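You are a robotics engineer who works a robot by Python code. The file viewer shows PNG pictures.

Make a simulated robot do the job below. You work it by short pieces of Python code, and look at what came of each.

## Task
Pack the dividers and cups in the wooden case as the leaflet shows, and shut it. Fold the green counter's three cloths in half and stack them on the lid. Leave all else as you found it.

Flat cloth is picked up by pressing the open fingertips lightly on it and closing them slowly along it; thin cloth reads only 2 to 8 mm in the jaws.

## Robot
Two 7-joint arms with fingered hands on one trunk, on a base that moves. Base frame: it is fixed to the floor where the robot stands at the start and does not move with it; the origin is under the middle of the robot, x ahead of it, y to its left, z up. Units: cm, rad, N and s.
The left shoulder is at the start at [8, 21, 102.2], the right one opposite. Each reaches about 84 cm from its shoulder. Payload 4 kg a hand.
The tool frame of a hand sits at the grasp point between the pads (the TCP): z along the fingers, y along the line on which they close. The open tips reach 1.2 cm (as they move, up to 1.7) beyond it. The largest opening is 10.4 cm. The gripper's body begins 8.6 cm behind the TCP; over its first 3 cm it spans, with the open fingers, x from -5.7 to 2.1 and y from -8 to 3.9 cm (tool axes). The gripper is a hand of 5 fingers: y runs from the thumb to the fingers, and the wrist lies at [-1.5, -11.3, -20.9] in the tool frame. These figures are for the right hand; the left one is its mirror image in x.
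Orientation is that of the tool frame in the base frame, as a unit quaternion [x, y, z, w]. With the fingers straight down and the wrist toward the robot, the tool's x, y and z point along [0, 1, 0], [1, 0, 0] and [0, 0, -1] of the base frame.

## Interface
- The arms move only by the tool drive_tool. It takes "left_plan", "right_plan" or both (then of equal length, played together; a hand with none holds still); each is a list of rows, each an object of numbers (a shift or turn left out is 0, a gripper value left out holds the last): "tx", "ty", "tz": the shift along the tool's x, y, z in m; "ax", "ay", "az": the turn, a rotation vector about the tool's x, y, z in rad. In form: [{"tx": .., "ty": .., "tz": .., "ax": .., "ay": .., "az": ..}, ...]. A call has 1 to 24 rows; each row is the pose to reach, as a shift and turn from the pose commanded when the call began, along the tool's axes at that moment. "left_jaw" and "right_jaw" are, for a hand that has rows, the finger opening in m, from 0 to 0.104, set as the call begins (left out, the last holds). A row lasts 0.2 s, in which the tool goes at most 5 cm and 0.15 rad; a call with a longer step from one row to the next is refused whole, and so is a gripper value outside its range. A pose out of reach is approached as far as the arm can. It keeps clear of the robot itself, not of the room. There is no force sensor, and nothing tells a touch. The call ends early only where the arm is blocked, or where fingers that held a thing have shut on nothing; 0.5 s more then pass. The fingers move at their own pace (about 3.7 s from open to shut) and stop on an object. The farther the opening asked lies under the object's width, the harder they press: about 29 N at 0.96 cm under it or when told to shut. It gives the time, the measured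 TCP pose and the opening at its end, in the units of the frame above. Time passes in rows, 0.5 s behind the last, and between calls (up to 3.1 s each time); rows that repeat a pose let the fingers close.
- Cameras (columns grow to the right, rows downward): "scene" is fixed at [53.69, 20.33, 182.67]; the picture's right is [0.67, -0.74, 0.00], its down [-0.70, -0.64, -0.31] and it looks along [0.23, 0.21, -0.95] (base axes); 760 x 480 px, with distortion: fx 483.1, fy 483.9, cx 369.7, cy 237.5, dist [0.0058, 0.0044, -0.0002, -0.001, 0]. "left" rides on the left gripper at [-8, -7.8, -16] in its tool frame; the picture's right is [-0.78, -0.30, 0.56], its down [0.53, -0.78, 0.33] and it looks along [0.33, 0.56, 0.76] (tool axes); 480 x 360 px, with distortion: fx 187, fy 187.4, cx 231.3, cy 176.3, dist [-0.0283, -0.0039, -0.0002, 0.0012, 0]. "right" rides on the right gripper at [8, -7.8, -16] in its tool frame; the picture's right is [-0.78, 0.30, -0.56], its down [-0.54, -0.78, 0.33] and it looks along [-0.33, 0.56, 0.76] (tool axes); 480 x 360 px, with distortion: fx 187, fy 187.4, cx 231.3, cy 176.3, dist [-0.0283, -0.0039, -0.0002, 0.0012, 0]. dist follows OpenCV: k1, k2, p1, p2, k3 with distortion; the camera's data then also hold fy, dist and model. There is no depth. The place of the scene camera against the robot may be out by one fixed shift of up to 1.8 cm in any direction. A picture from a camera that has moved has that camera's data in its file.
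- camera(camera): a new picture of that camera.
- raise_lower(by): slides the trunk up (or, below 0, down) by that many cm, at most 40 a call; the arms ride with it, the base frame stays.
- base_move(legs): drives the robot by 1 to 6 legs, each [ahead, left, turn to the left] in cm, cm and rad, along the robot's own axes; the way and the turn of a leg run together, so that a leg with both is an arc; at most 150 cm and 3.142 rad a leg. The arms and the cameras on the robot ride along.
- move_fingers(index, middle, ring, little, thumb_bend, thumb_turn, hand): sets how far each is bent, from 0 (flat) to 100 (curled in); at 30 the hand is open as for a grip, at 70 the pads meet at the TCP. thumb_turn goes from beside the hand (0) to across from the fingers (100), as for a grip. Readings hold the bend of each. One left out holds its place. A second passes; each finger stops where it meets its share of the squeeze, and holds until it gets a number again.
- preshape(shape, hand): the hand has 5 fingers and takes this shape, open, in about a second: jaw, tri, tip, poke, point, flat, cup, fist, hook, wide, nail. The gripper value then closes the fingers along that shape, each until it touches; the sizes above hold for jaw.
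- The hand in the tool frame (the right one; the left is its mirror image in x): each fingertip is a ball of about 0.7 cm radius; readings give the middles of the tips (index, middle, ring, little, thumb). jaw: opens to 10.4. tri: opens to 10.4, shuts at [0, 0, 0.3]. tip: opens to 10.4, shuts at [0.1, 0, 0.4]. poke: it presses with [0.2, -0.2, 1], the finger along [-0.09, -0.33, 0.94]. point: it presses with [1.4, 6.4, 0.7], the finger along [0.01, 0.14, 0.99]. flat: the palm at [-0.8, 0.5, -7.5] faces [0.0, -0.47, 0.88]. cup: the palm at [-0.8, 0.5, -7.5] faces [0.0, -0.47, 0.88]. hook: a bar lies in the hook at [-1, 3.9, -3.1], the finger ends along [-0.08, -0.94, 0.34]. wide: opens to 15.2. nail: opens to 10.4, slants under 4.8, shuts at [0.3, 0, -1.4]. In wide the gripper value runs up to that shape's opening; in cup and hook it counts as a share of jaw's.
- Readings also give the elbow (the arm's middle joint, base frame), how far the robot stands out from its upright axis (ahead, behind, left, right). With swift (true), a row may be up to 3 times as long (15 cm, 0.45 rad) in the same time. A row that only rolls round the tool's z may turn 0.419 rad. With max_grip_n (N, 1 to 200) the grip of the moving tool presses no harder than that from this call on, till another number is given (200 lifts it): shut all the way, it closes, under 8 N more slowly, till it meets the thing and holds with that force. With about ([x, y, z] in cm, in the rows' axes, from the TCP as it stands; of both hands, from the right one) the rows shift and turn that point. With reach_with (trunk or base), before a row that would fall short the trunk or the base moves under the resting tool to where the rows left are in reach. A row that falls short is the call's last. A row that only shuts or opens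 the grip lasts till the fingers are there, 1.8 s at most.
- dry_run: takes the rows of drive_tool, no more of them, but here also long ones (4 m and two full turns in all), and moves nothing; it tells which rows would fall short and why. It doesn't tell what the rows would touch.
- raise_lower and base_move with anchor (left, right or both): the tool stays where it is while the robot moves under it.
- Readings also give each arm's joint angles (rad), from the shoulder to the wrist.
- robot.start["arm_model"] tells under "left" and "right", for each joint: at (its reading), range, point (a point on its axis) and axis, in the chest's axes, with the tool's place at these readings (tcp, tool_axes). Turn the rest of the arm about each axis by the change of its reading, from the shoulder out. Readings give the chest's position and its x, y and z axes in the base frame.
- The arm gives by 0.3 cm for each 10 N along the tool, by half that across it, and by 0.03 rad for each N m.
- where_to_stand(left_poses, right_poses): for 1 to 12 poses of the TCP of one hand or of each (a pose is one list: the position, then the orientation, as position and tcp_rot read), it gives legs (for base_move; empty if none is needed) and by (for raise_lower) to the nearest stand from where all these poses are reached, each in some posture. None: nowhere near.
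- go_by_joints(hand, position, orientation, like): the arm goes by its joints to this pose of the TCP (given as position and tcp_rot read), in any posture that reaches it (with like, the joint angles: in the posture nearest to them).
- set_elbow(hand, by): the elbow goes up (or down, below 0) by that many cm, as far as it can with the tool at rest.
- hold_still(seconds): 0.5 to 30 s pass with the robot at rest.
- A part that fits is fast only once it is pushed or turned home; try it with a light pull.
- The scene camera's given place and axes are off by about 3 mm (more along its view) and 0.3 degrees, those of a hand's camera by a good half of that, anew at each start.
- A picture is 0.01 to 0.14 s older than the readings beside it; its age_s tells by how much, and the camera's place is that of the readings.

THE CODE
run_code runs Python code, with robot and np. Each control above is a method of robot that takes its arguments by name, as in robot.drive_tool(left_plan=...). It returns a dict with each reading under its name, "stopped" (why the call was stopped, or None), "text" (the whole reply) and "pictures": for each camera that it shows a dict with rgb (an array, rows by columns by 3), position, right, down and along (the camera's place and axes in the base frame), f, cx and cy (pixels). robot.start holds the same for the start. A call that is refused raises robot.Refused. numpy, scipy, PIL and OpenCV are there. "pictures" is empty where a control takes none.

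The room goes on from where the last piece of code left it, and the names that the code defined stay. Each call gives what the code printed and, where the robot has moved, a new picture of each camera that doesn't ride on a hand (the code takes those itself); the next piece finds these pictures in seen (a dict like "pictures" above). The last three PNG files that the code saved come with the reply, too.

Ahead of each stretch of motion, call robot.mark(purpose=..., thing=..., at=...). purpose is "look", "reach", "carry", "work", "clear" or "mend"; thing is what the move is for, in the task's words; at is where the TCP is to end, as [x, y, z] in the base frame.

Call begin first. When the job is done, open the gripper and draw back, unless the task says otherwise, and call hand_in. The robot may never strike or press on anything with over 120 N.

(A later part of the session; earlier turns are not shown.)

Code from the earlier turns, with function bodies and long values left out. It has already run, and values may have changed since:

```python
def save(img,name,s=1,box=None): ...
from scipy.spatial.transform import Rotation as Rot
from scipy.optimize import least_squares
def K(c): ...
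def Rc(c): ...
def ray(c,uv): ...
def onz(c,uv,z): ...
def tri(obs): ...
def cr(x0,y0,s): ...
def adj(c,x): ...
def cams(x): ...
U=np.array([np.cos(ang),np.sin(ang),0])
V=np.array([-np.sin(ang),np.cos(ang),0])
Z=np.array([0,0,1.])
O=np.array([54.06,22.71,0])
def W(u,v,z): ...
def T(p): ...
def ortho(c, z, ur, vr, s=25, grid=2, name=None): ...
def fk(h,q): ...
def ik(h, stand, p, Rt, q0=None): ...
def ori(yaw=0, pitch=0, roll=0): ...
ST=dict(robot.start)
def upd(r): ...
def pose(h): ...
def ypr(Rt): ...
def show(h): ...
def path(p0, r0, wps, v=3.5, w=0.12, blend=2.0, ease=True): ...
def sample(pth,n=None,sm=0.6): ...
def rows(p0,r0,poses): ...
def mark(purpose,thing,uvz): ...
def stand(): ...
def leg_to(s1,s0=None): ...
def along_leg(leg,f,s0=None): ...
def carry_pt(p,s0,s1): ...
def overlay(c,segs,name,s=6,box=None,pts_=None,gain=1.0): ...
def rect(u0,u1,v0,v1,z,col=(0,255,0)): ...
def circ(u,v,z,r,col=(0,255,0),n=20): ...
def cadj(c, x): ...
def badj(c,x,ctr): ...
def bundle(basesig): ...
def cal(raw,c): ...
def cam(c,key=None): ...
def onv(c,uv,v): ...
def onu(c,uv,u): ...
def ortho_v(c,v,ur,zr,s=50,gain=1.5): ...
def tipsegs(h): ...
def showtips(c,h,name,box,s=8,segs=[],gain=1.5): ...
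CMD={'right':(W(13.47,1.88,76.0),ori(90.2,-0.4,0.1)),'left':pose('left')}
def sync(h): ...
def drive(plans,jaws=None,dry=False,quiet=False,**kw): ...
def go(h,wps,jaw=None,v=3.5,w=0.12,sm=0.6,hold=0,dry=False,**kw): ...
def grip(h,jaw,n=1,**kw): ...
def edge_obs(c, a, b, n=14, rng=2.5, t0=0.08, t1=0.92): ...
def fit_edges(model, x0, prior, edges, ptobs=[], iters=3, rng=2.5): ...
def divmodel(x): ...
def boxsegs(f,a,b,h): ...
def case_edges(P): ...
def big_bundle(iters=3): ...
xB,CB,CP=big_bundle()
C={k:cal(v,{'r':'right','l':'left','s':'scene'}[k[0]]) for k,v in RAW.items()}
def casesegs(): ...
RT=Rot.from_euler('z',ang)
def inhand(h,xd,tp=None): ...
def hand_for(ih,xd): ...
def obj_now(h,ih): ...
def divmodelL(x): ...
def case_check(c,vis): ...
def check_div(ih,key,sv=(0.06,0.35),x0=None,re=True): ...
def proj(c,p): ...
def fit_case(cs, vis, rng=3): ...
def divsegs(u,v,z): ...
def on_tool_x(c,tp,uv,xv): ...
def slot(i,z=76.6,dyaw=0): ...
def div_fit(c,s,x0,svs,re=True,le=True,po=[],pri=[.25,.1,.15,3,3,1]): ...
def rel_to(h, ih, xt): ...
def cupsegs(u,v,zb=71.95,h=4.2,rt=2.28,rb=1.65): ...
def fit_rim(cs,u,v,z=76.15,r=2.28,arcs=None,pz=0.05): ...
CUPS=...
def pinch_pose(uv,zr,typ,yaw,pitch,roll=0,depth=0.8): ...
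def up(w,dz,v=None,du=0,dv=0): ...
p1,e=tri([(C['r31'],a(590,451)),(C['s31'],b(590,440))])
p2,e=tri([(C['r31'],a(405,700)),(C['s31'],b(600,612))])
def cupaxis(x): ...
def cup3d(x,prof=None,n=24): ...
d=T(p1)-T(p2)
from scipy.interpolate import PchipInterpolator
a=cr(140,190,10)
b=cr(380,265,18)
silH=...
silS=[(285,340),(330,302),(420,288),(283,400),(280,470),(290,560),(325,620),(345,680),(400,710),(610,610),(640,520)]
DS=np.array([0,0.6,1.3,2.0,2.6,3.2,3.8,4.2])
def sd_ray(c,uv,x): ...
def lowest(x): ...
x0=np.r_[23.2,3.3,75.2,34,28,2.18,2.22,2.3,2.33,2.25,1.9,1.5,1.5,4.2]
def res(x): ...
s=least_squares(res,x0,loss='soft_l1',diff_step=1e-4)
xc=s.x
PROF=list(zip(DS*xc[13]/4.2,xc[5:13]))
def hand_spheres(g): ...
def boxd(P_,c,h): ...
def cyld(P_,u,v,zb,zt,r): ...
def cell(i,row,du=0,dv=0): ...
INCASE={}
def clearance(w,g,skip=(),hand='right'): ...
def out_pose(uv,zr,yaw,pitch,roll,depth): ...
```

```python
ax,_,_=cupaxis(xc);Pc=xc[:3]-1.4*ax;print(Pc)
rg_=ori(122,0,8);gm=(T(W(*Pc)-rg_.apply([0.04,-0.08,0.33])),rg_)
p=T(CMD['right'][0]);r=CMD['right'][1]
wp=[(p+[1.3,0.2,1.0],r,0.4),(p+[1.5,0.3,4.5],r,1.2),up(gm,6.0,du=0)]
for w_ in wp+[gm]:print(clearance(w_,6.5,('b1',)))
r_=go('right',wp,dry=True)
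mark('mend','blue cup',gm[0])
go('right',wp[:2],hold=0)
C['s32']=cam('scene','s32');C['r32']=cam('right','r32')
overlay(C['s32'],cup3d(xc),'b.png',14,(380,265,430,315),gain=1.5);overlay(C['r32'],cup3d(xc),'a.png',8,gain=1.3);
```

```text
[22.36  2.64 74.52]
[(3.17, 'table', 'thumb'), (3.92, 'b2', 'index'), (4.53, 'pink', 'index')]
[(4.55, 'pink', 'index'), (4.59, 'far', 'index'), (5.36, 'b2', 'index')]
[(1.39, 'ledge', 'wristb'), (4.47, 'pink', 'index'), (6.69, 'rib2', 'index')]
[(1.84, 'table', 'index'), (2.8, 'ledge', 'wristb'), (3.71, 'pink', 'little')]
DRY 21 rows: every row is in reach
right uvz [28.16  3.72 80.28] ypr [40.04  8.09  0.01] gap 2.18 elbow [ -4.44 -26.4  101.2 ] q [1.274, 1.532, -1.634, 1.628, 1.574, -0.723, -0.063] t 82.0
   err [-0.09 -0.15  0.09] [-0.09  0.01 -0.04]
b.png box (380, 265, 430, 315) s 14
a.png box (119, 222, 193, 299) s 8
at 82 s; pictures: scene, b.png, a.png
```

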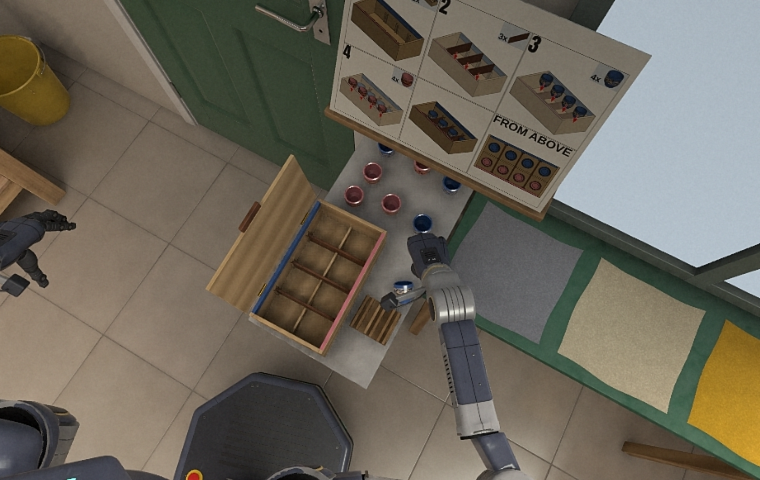

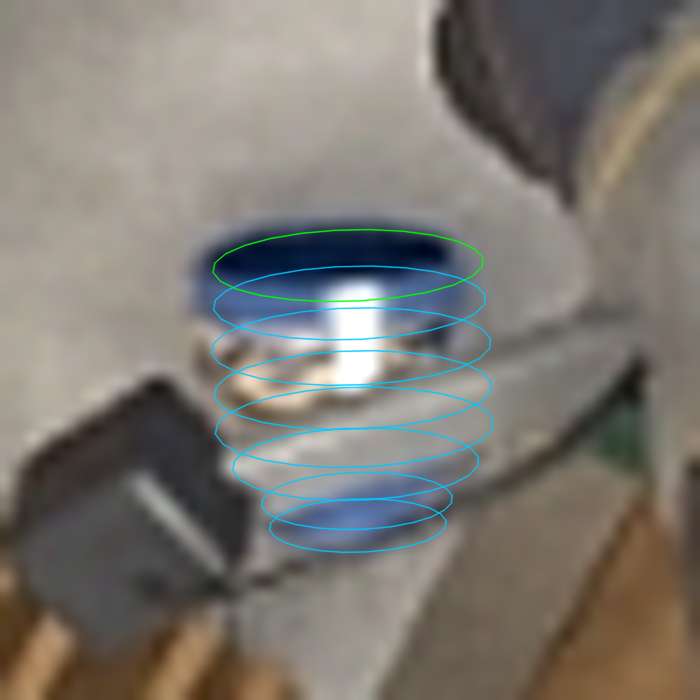

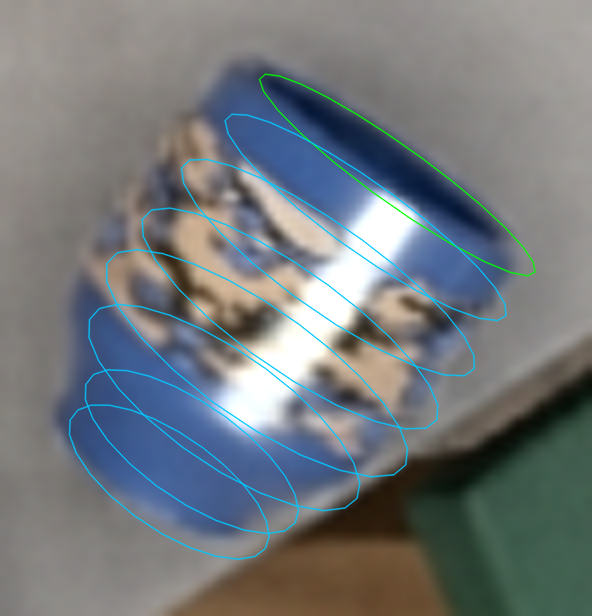

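```python
xc[:5]=[23.25,3.62,75.18,35.5,28]
ax,_,_=cupaxis(xc);Pc=xc[:3]-1.4*ax
rg_=ori(125,0,6);gm=(T(W(*Pc)-rg_.apply([0.04,-0.08,0.33])),rg_)
print(clearance(up(gm,4.8),6.6,('b1',)))
go('right',[up(gm,5.6,du=1),up(gm,4.8)],jaw=6.6,v=2,hold=1)
C['s33']=cam('scene','s33');C['r33']=cam('right','r33')
overlay(C['s33'],cup3d(xc),'b.png',10,(365,250,445,330),gain=1.5);showtips(C['r33'],'right','a.png',(130,130,310,300),6,cup3d(xc),gain=1.3);
```

```text
[(1.74, 'ledge', 'wristb'), (4.24, 'pink', 'index'), (6.18, 'rib2', 'index')]
right uvz [22.17  2.84 79.74] ypr [124.98  -0.18   5.74] gap 6.66 elbow [  4.65 -18.09  99.4 ] q [0.86, 1.485, -1.473, 0.976, 2.07, -1.796, -1.656] t 85.3
   err [-0.09 -0.18  0.09] [ 0.18 -0.26  0.04]
b.png box (365, 250, 445, 330) s 10
a.png box (130, 130, 310, 300) s 6
at 85 s; pictures: scene, b.png, a.png
```

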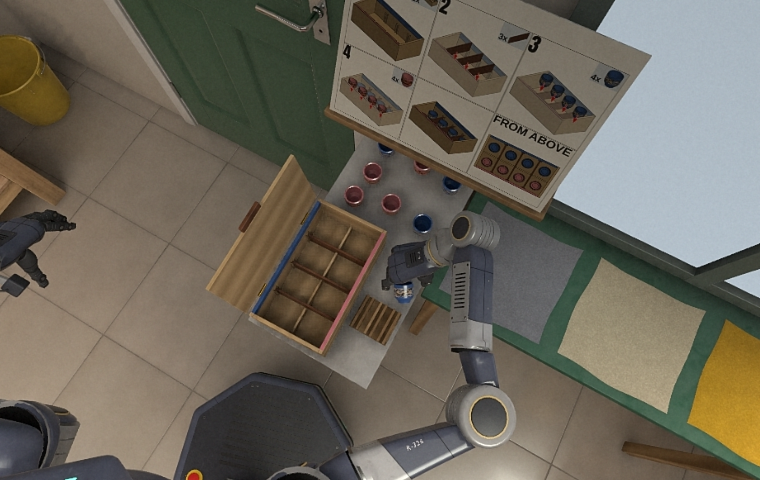

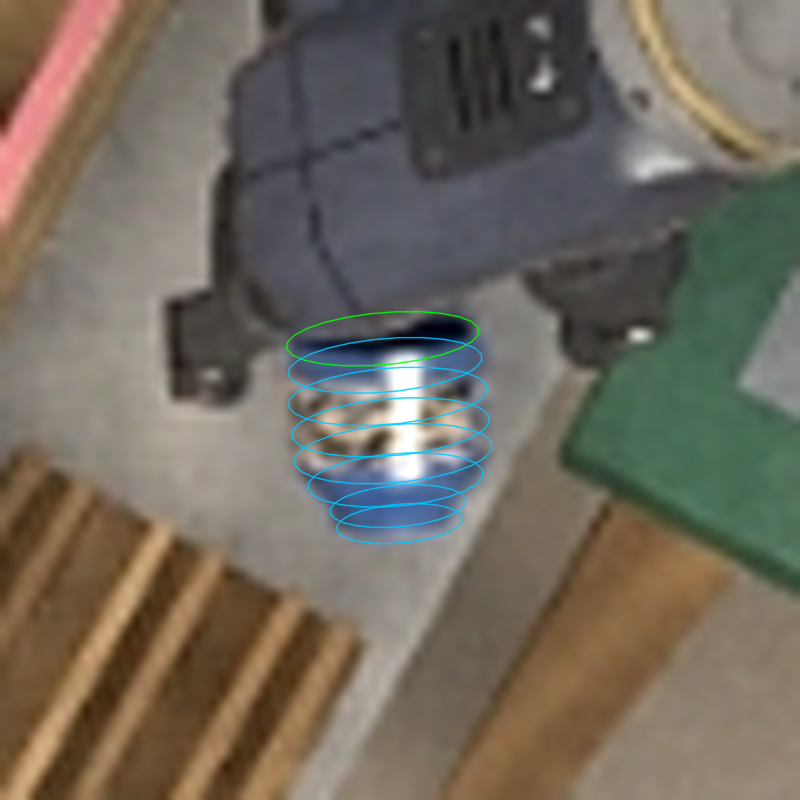

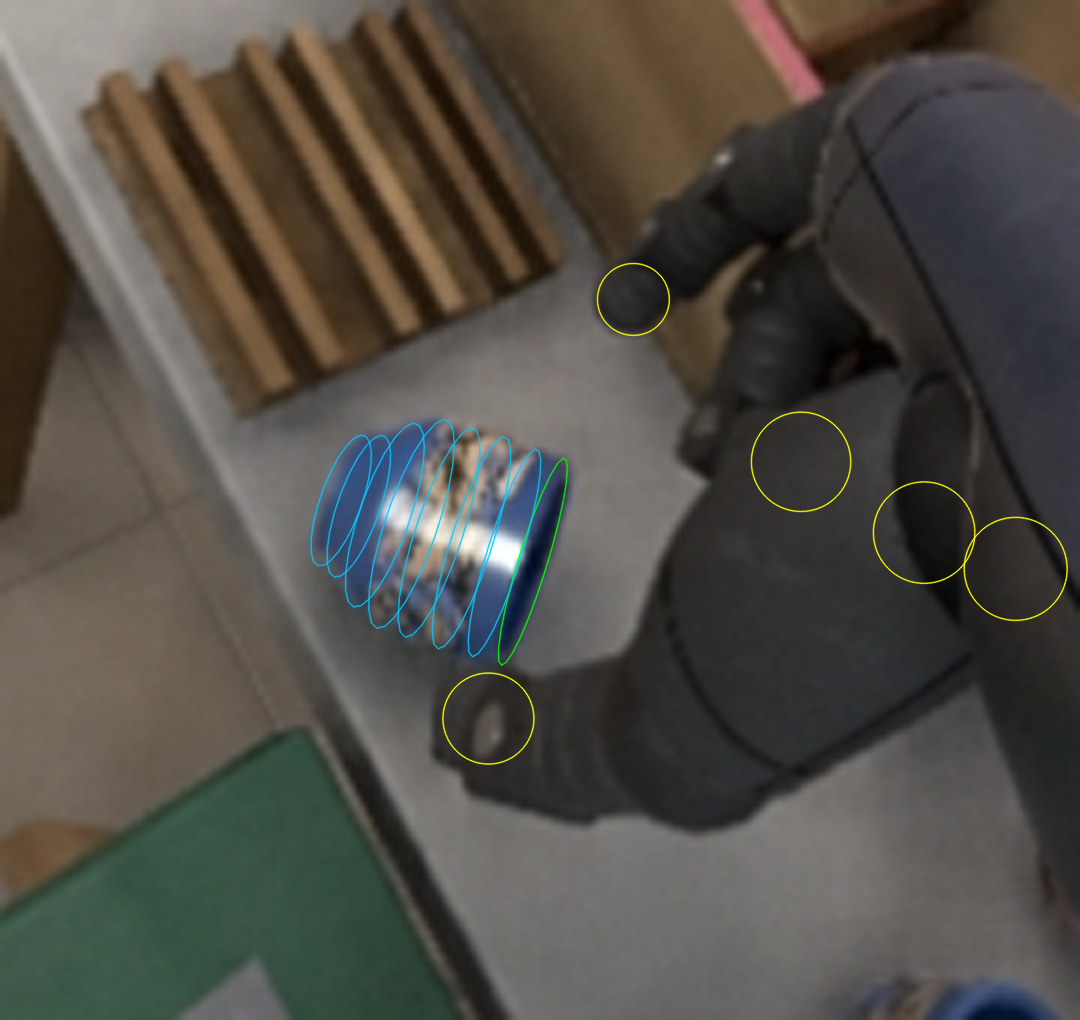

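```python
xc[:5]=[23.35,3.5,75.18,33.5,28]
ax,_,_=cupaxis(xc);Pc=xc[:3]-1.0*ax
rg_=ori(123.5,0,6);gm=(T(W(*Pc)-rg_.apply([0.04,-0.08,0.33]))+[0.08,0.15,-0.08],rg_)
go('right',[up(gm,3.5),gm],v=0.8,hold=0)
print(ST['right_fingertips'])
C['s34']=cam('scene','s34');C['r34']=cam('right','r34')
overlay(C['s34'],cup3d(xc),'b.png',10,(365,250,445,330),gain=1.5);showtips(C['r34'],'right','a.png',(150,130,300,290),7,cup3d(xc),gain=1.3);
```

```text
right uvz [22.6   3.17 75.03] ypr [123.49  -0.17   5.95] gap 6.66 elbow [  4.69 -17.49  97.2 ] q [0.843, 1.407, -1.518, 0.934, 2.025, -1.721, -1.7] t 87.2
   err [-0.11 -0.1   0.08] [ 0.16 -0.05  0.03]
[[0.03, 4.07, 0.42], [-0.86, -0.31, -4.7], [-2.53, -0.72, -5.56], [-3.62, -0.84, -6.25], [-0.06, -4.13, 0.35]]
b.png box (365, 250, 445, 330) s 10
a.png box (150, 130, 300, 290) s 7
at 87 s; pictures: scene, b.png, a.png
```

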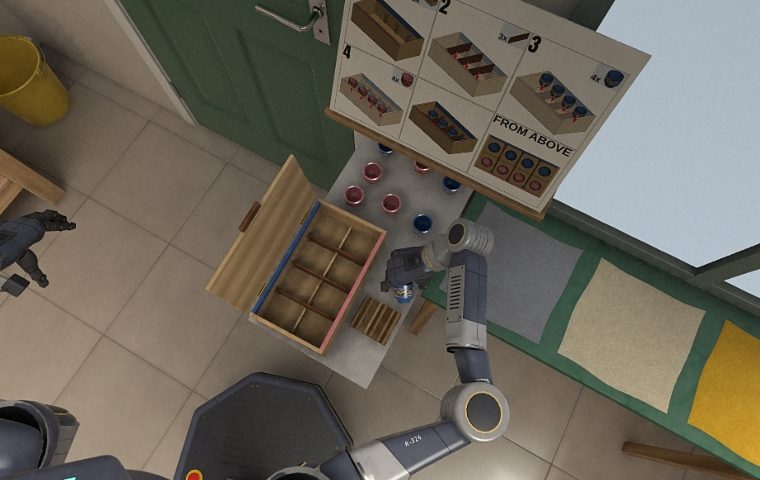

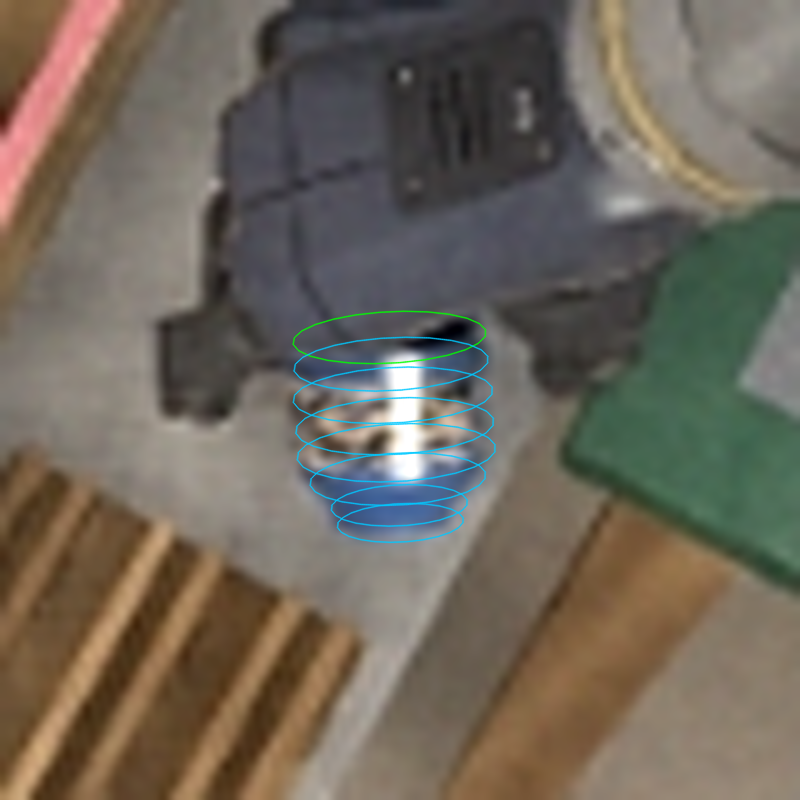

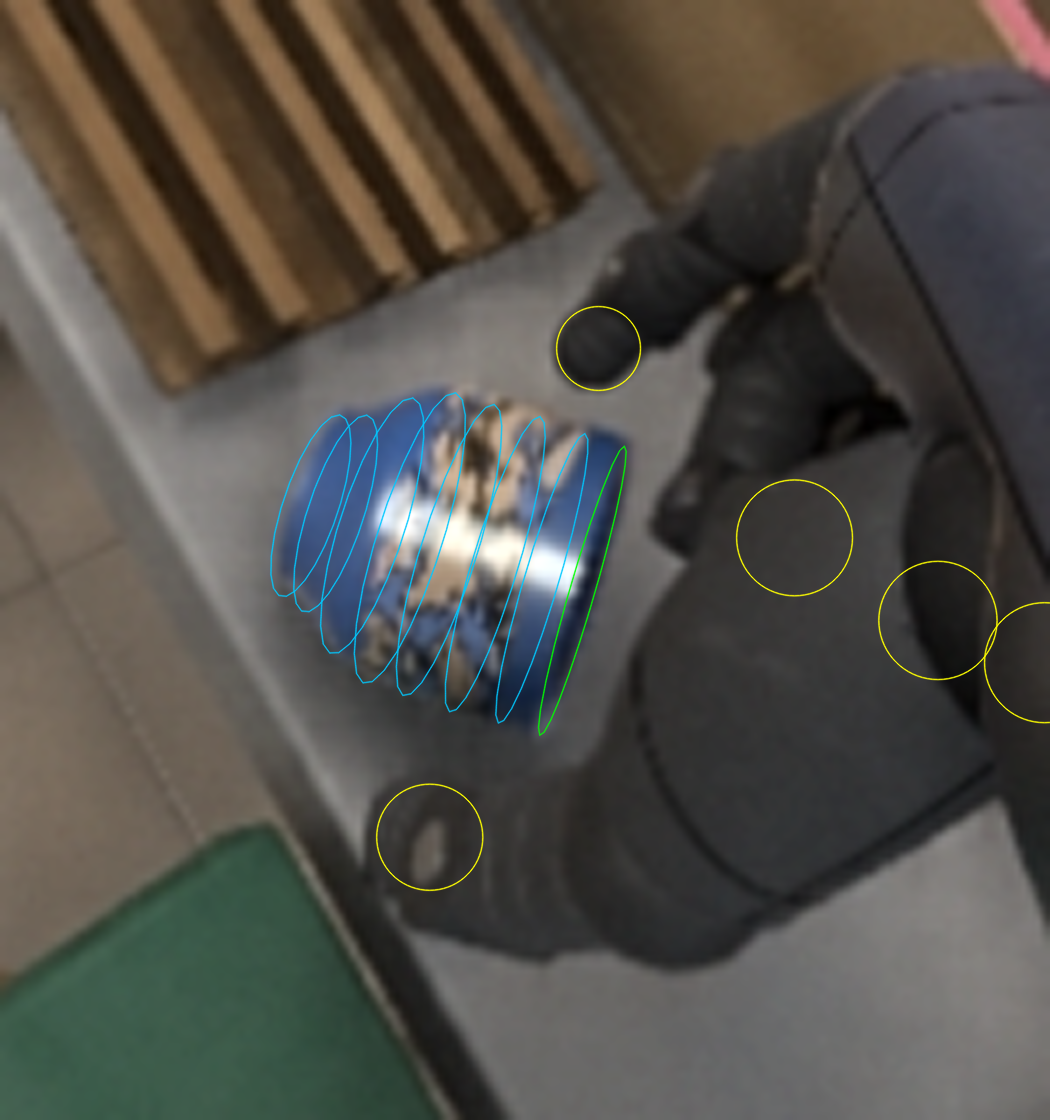

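```python
grip('right',0,n=1,max_grip_n=9)
print(ST['right_fingertips'],ST['right_bend'])
ok=3.8<ST['right_finger_gap']<4.8
if ok:
    tp=pose('right');p=T(CMD['right'][0]);r=CMD['right'][1]
    def cup_inhand(x,tp=None):
        p,r=tp or pose('right');ax,_,_=cupaxis(x);return r.inv().apply(W(*x[:3])-p),r.inv().apply(RT.apply(ax))
    def cup_now(ci,tp=None):
        p,r=tp or pose('right');ax=RT.inv().apply(r.apply(ci[1]));return np.r_[T(p+r.apply(ci[0])),np.degrees(np.arctan2(ax[1],ax[0])),np.degrees(np.arcsin(ax[2]))]
    ci=cup_inhand(xc);print(ci)
    go('right',[(p+[0.5,0.5,2.0],r,0.8)],hold=0)
    x=cup_now(ci)
else: x=xc
C['s35']=cam('scene','s35');C['r35']=cam('right','r35')
overlay(C['s35'],cup3d(x),'b.png',10,(365,250,445,330),gain=1.5);showtips(C['r35'],'right','a.png',(150,130,300,290),7,cup3d(x),gain=1.3);
```

```text
right uvz [22.61  3.15 75.04] ypr [123.38  -0.17   5.95] gap 4.0 elbow [  4.67 -17.58  97.2 ] q [0.843, 1.407, -1.518, 0.934, 2.025, -1.721, -1.7] t 89.1
   err [-0.1  -0.12  0.09] [ 0.16 -0.05  0.14]
[[0.04, 2.48, 0.43], [-0.76, -0.31, -5.26], [-2.37, -0.73, -6.14], [-3.59, -0.87, -6.64], [0.0, -2.95, 0.35]] [56.0, 96.0, 99.0, 99.0, 55.0, 100.0]
(array([-0.79, -0.12, -0.22]), array([-0.83,  0.  , -0.56]))
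right uvz [23.18  3.64 77.05] ypr [123.38  -0.17   5.95] gap 4.0 elbow [  5.22 -17.    98.1 ] q [0.819, 1.438, -1.489, 0.913, 2.035, -1.752, -1.679] t 90.3
   err [-0.03 -0.13  0.1 ] [ 0.16 -0.05  0.14]
b.png box (365, 250, 445, 330) s 10
a.png box (150, 130, 300, 290) s 7
at 90 s; pictures: scene, b.png, a.png
```

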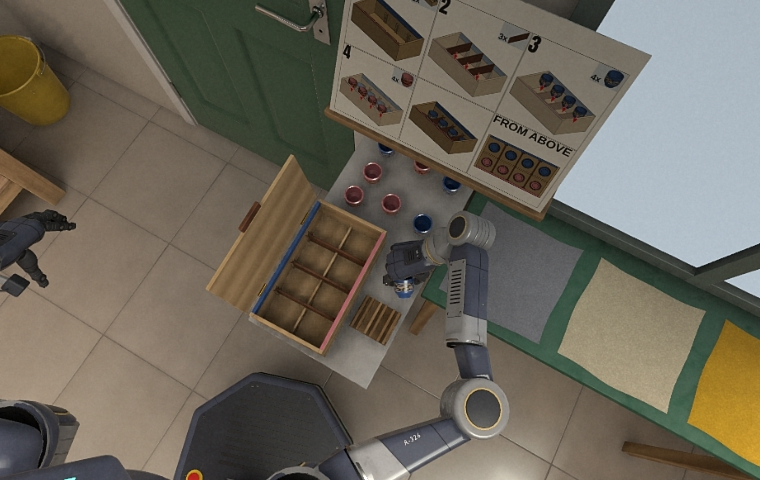

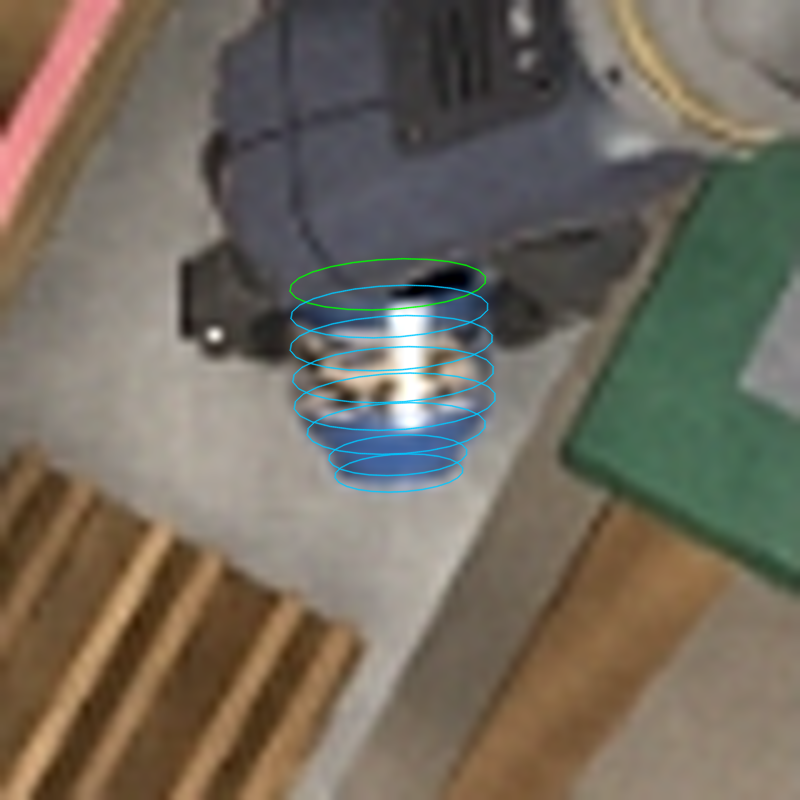

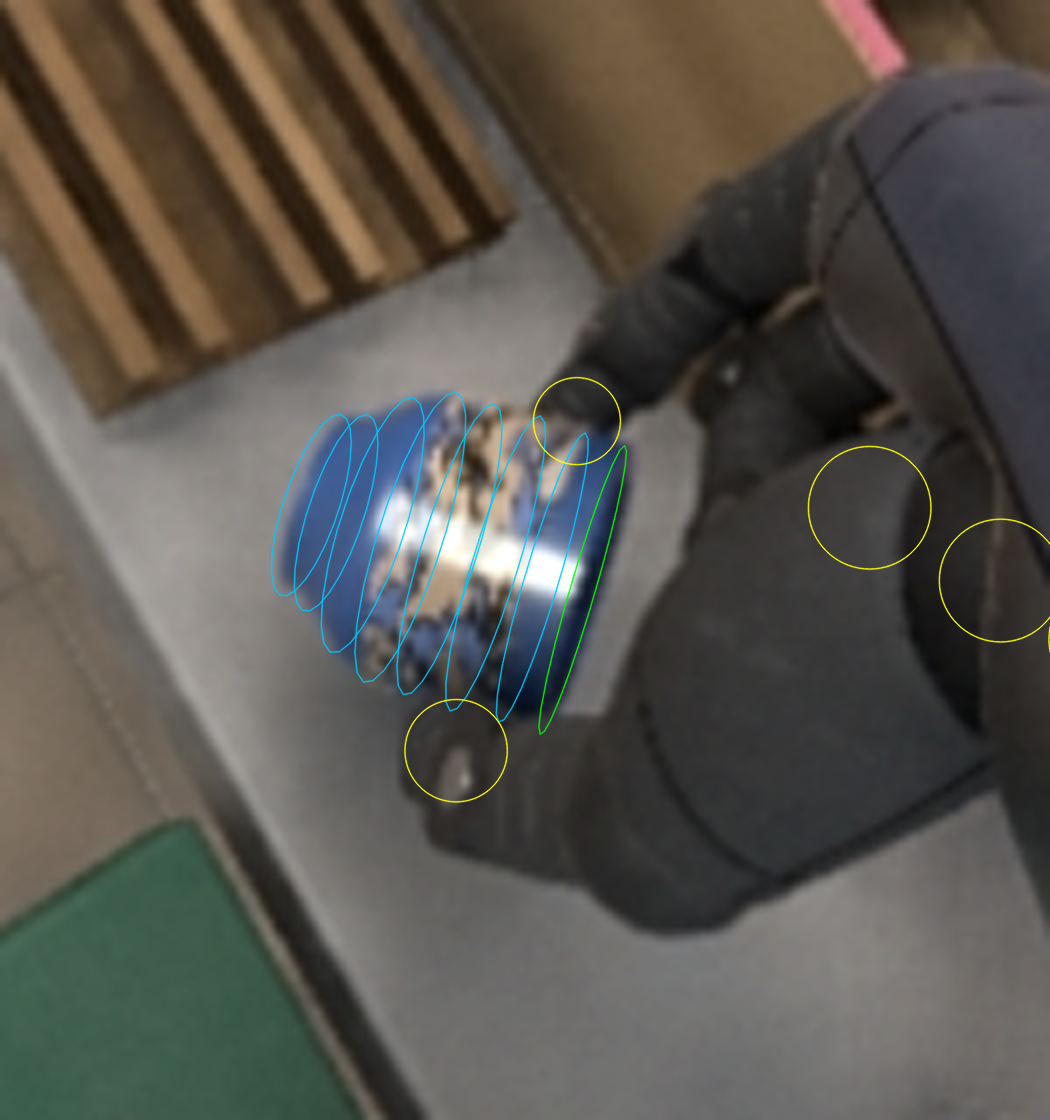

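```python
def cup_hand(ci,uv,zr,yaw):
    # hand pose that holds the cup upright with its rim centre at uv,zr
    s=least_squares(lambda q:ori(yaw,q[0],q[1]).apply(ci[1])-Z,[0,0]);r=ori(yaw,*s.x)
    return T(W(uv[0],uv[1],zr)-r.apply(ci[0])),r
w=cup_hand(ci,(28.3,5.6),76.27,105);print(w[0],ypr(w[1]))
wp=[up(w,1.6)]
ps=sample(path(*CMD['right'],[(W(*x[0]),x[1]) for x in wp],2,0.11))
print([clearance((T(p),r),4.4,('b1',))[0] for p,r in ps])
r_=go('right',wp,dry=True)
if 'every row' in r_['text']:
    go('right',wp,v=2,w=0.11,hold=1)
    x=cup_now(ci);print(x)
    C['s36']=cam('scene','s36');C['r36']=cam('right','r36')
    overlay(C['s36'],cup3d(x),'b.png',10,(365,220,445,300),gain=1.5);showtips(C['r36'],'right','a.png',(150,130,300,290),7,cup3d(x),gain=1.3);
```

```text
[28.02  5.65 75.49] [105.     0.02 -56.05]
[(1.98, 'ledge', 'wristb'), (3.42, 'pink', 'ring'), (3.44, 'pink', 'ring'), (3.47, 'pink', 'ring'), (3.39, 'pink', 'mid'), (3.23, 'pink', 'index'), (3.04, 'pink', 'index'), (2.84, 'pink', 'index'), (2.65, 'pink', 'index'), (2.46, 'pink', 'index'), (2.27, 'pink', 'index'), (2.19, 'pink', 'index')]
DRY 11 rows: every row is in reach
right uvz [27.92  5.54 77.14] ypr [104.89   0.05 -56.26] gap 4.0 elbow [-11.4 -23.7  84.9] q [1.449, 0.962, -1.466, 1.662, 1.686, -0.808, -2.005] t 93.2
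   err [-0.1  -0.11  0.05] [ 0.07 -0.21  0.08]
[  28.2     5.49   77.92 -157.07   89.79]
b.png box (365, 220, 445, 300) s 10
a.png box (150, 130, 300, 290) s 7
at 93 s; pictures: scene, b.png, a.png
```

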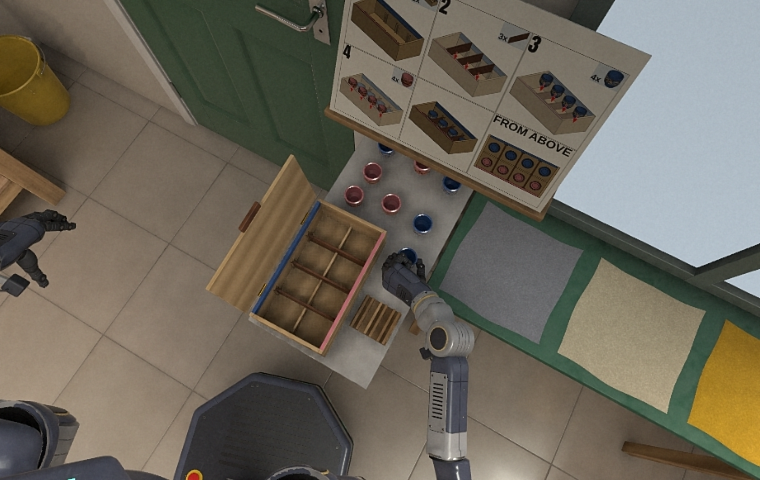

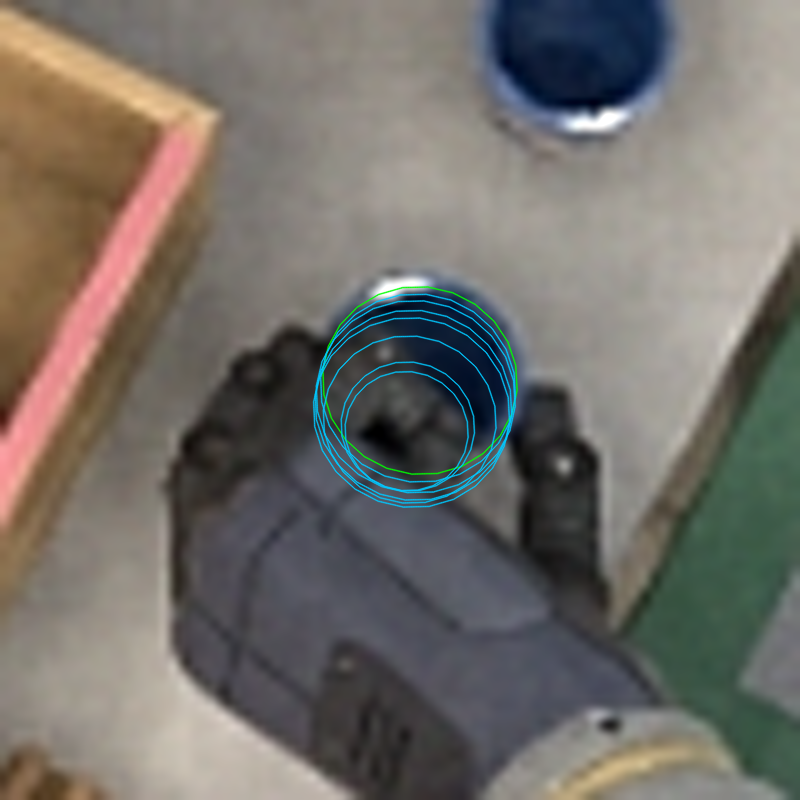

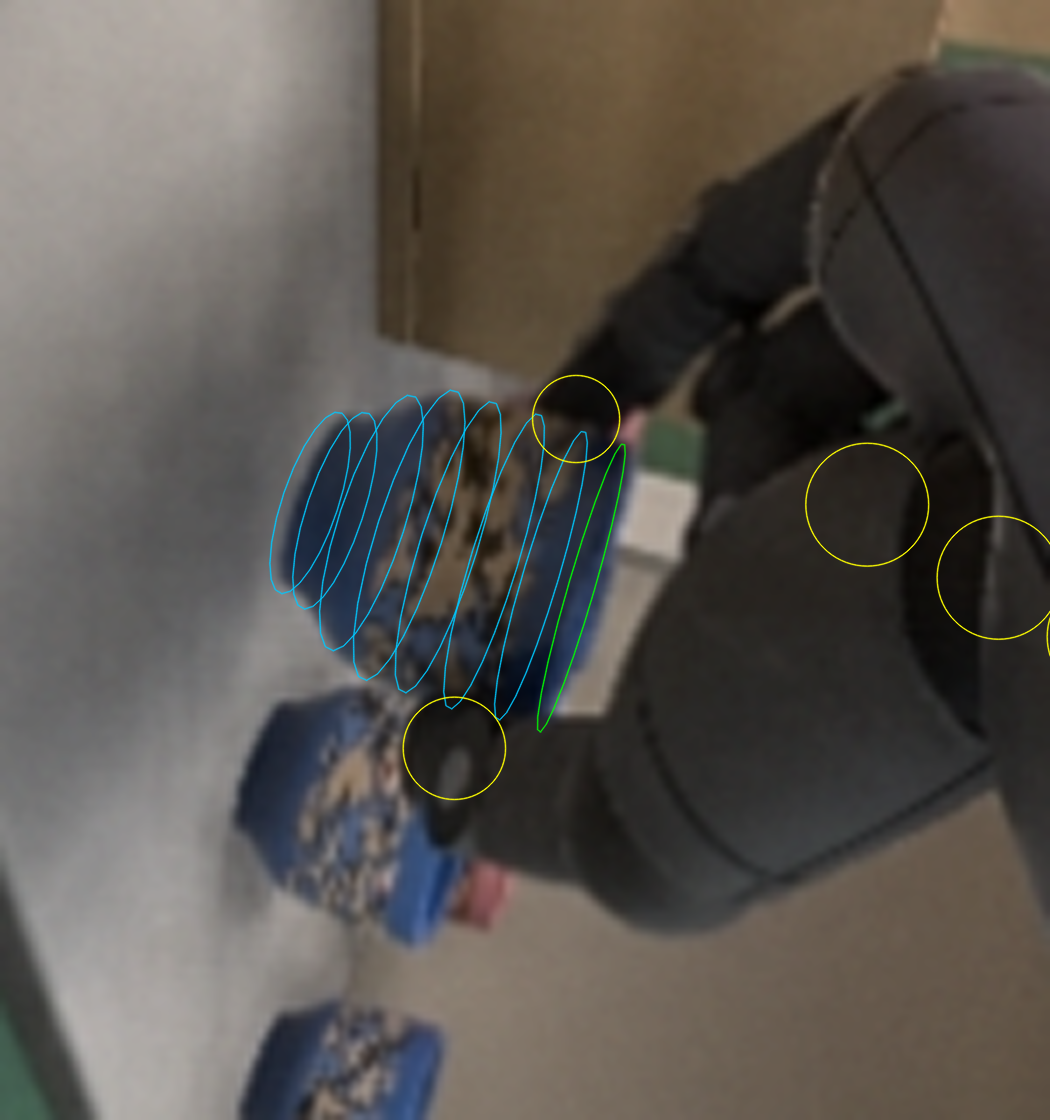

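```python
p=T(CMD['right'][0]);r=CMD['right'][1]
go('right',[(p+[0,0,-1.8],r)],v=0.6,hold=0)
grip('right',6.2,max_grip_n=200)
p=T(CMD['right'][0])
go('right',[(p+[-0.3,0,3.2],r,1.0)],hold=0)
C['s37']=cam('scene','s37');C['r37']=cam('right','r37')
x=np.r_[28.35,5.4,76.25,0,90]
overlay(C['s37'],cup3d(x),'b.png',10,(365,220,445,300),gain=1.5);showtips(C['r37'],'right','a.png',(130,110,300,290),6,cup3d(x)+cup3d(np.r_[CUPS['b2'],76.25,0,90]),gain=1.3);
```

```text
right uvz [27.99  5.51 75.37] ypr [104.93  -0.06 -56.07] gap 3.92 elbow [-11.77 -23.1   83.9 ] q [1.454, 0.92, -1.48, 1.632, 1.681, -0.805, -2.058] t 94.5
   err [-0.03 -0.13  0.08] [ 0.11 -0.02 -0.03]
right uvz [27.98  5.51 75.39] ypr [104.95  -0.07 -56.13] gap 6.3 elbow [-11.77 -23.1   83.9 ] q [1.454, 0.922, -1.48, 1.632, 1.681, -0.805, -2.056] t 96.0
   err [-0.05 -0.14  0.1 ] [ 0.09 -0.08 -0.05]
right uvz [27.65  5.56 78.56] ypr [104.95  -0.07 -56.13] gap 6.3 elbow [-11.21 -24.16  85.6 ] q [1.45, 0.993, -1.452, 1.689, 1.688, -0.817, -1.96] t 97.4
   err [-0.07 -0.08  0.07] [ 0.09 -0.08 -0.05]
b.png box (365, 220, 445, 300) s 10
a.png box (130, 110, 300, 290) s 6
at 97 s; pictures: scene, b.png, a.png
```

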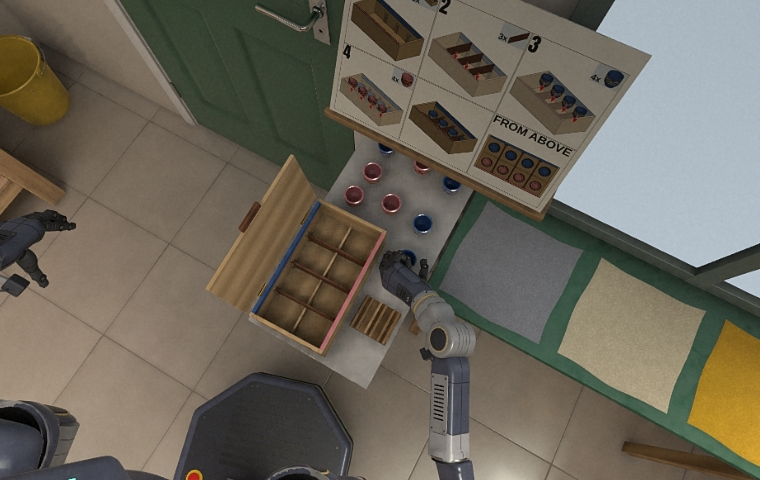

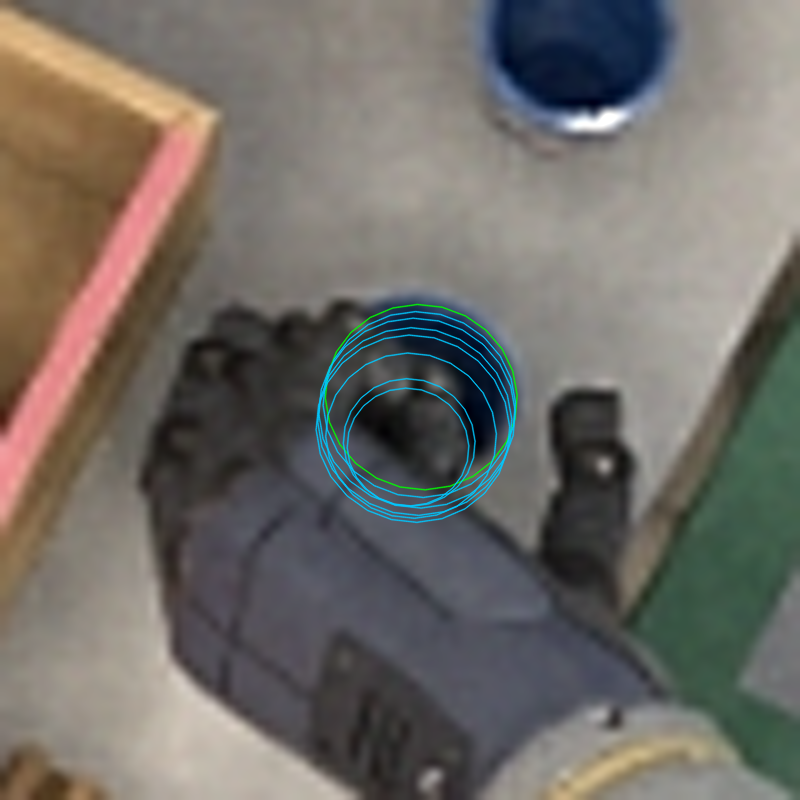

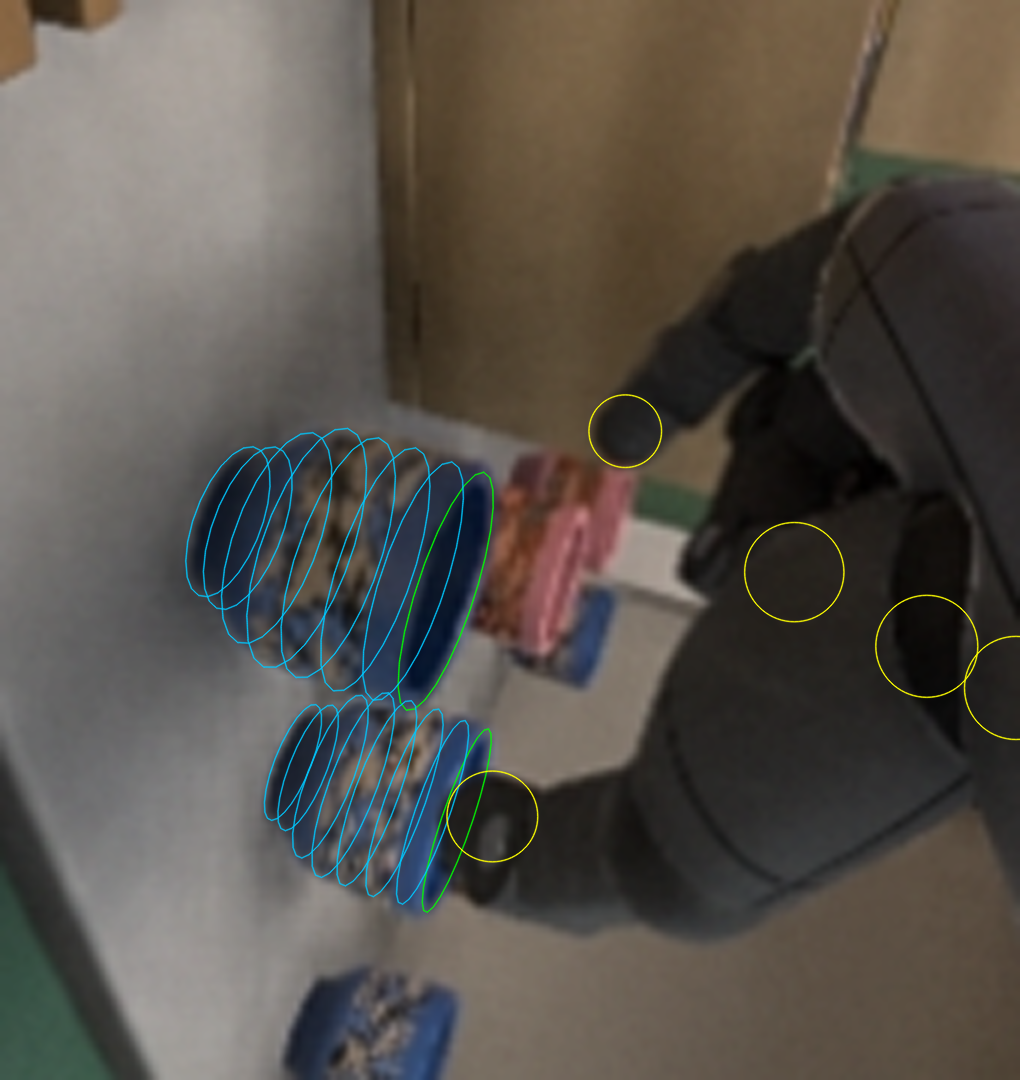

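```python
CUPS['b1']=(28.5,5.5);RM=2.05;ZR=76.2
g=pinch_pose(CUPS['b1'],ZR,'F',20,10)
mark('reach','blue cup',g[0])
p=T(CMD['right'][0]);r=CMD['right'][1]
wp=[(p+[-0.5,-0.3,1.5],ori(95,0,-45)),up(g,4.0),up(g,2.1,1.0)]
ps=sample(path(*CMD['right'],[(W(*x[0]),x[1]) for x in wp],2,0.12))
print([clearance((T(p),r),3)[0] for p,r in ps[::2]])
go('right',wp,jaw=1.8,v=2,w=0.12,hold=1)
print(ST['right_fingertips'])
C['s38']=cam('scene','s38');C['r38']=cam('right','r38')
def cupv(uv,z=ZR): return np.r_[uv,z,0,90]
showtips(C['r38'],'right','a.png',(170,150,280,260),9,cup3d(cupv(CUPS['b1']),[PROF[0],(0,1.9),PROF[4],PROF[-1]]),gain=1.5);
```

```text
[(1.61, 'b1', 'index'), (2.55, 'pink', 'index'), (2.64, 'pink', 'index'), (2.52, 'b1', 'thumb'), (2.47, 'b1', 'thumb'), (2.51, 'b1', 'thumb'), (2.61, 'b1', 'thumb'), (2.69, 'b1', 'thumb'), (0.96, 'b1', 'index')]
right uvz [26.52  4.64 77.94] ypr [19.94  9.97 -0.11] gap 1.83 elbow [ -6.45 -21.91  85.6 ] q [1.241, 1.004, -1.33, 1.845, 0.744, -1.155, 0.405] t 101.3
   err [-0.12 -0.1   0.1 ] [ 0.04 -0.12  0.06]
[[0.04, 1.63, 0.47], [-0.89, -0.38, -4.7], [-2.51, -0.65, -5.48], [-3.64, -0.79, -6.22], [0.03, -1.69, 0.34]]
a.png box (170, 150, 280, 260) s 9
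at 101 s; pictures: scene, a.png
```

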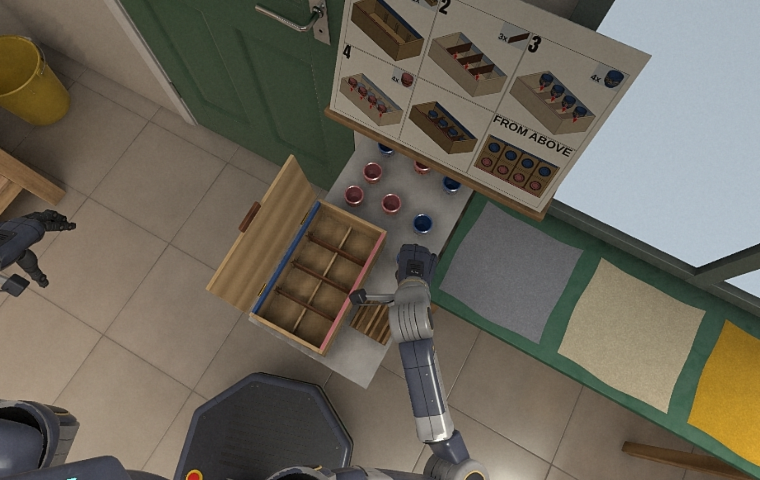

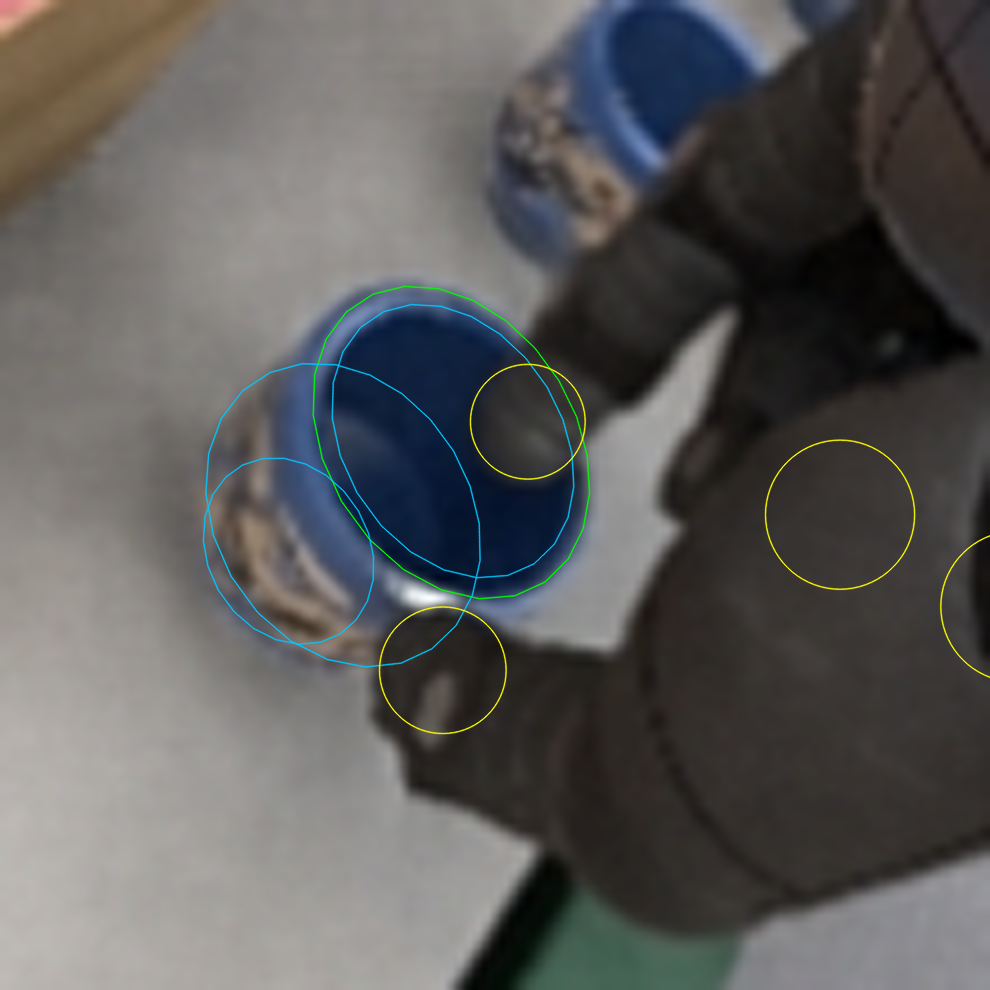

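```python
def rimpic(key,uv,z=76.12,name='a.png',x=None,s=8):
    C['r'+key]=c=cam('right','r'+key)
    showtips(c,'right',name,(165,150,285,270),s,cup3d(cupv(uv,z) if x is None else x,[(0,2.28),(0,1.9),PROF[4],PROF[-1]]),gain=1.6)
CUPS['b1']=(28.42,5.42)
go('right',[up(g,0.85)],v=0.3,hold=0)
print(ST['right_fingertips'])
rimpic('39',CUPS['b1'])
```

```text
right uvz [26.56  4.58 76.67] ypr [19.94  9.97 -0.11] gap 1.83 elbow [ -7.01 -21.67  84.9 ] q [1.253, 0.972, -1.354, 1.834, 0.717, -1.129, 0.391] t 102.8
   err [-0.08 -0.16  0.08] [ 0.04 -0.12  0.06]
[[0.04, 1.63, 0.47], [-0.89, -0.38, -4.7], [-2.51, -0.65, -5.48], [-3.64, -0.79, -6.22], [0.03, -1.69, 0.34]]
a.png box (165, 150, 285, 270) s 8
at 103 s; pictures: scene, a.png
```

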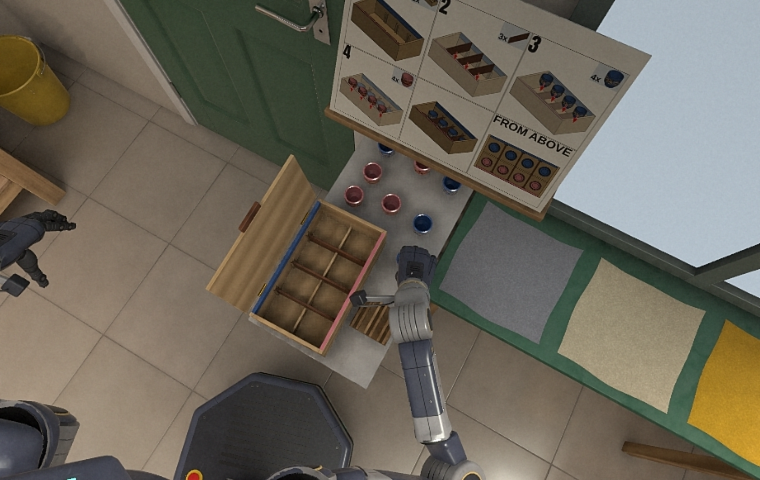

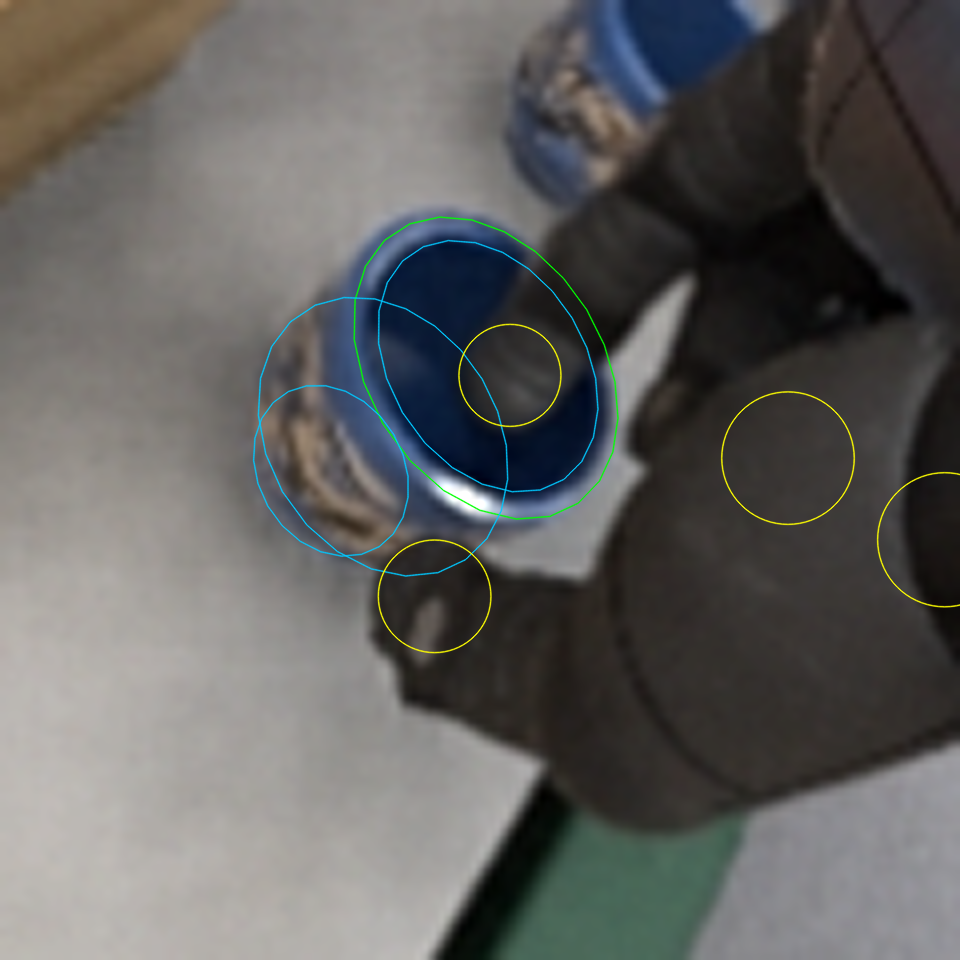

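```python
go('right',[up(g,0.35)],v=0.25,hold=0)
print(ST['right_fingertips'])
rimpic('40',CUPS['b1'],name='a.png')
e=T(pose('right')[0])-T(CMD['right'][0])
print(e)
```

```text
right uvz [26.56  4.66 76.15] ypr [19.94  9.97 -0.11] gap 1.83 elbow [ -7.18 -21.52  84.6 ] q [1.257, 0.96, -1.363, 1.829, 0.705, -1.119, 0.389] t 104.0
   err [-0.08 -0.08  0.06] [ 0.04 -0.12  0.06]
[[0.04, 1.63, 0.47], [-0.89, -0.38, -4.7], [-2.51, -0.65, -5.48], [-3.64, -0.79, -6.22], [0.03, -1.69, 0.34]]
a.png box (165, 150, 285, 270) s 8
[-0.08 -0.08  0.06]
at 104 s; pictures: scene, a.png
```

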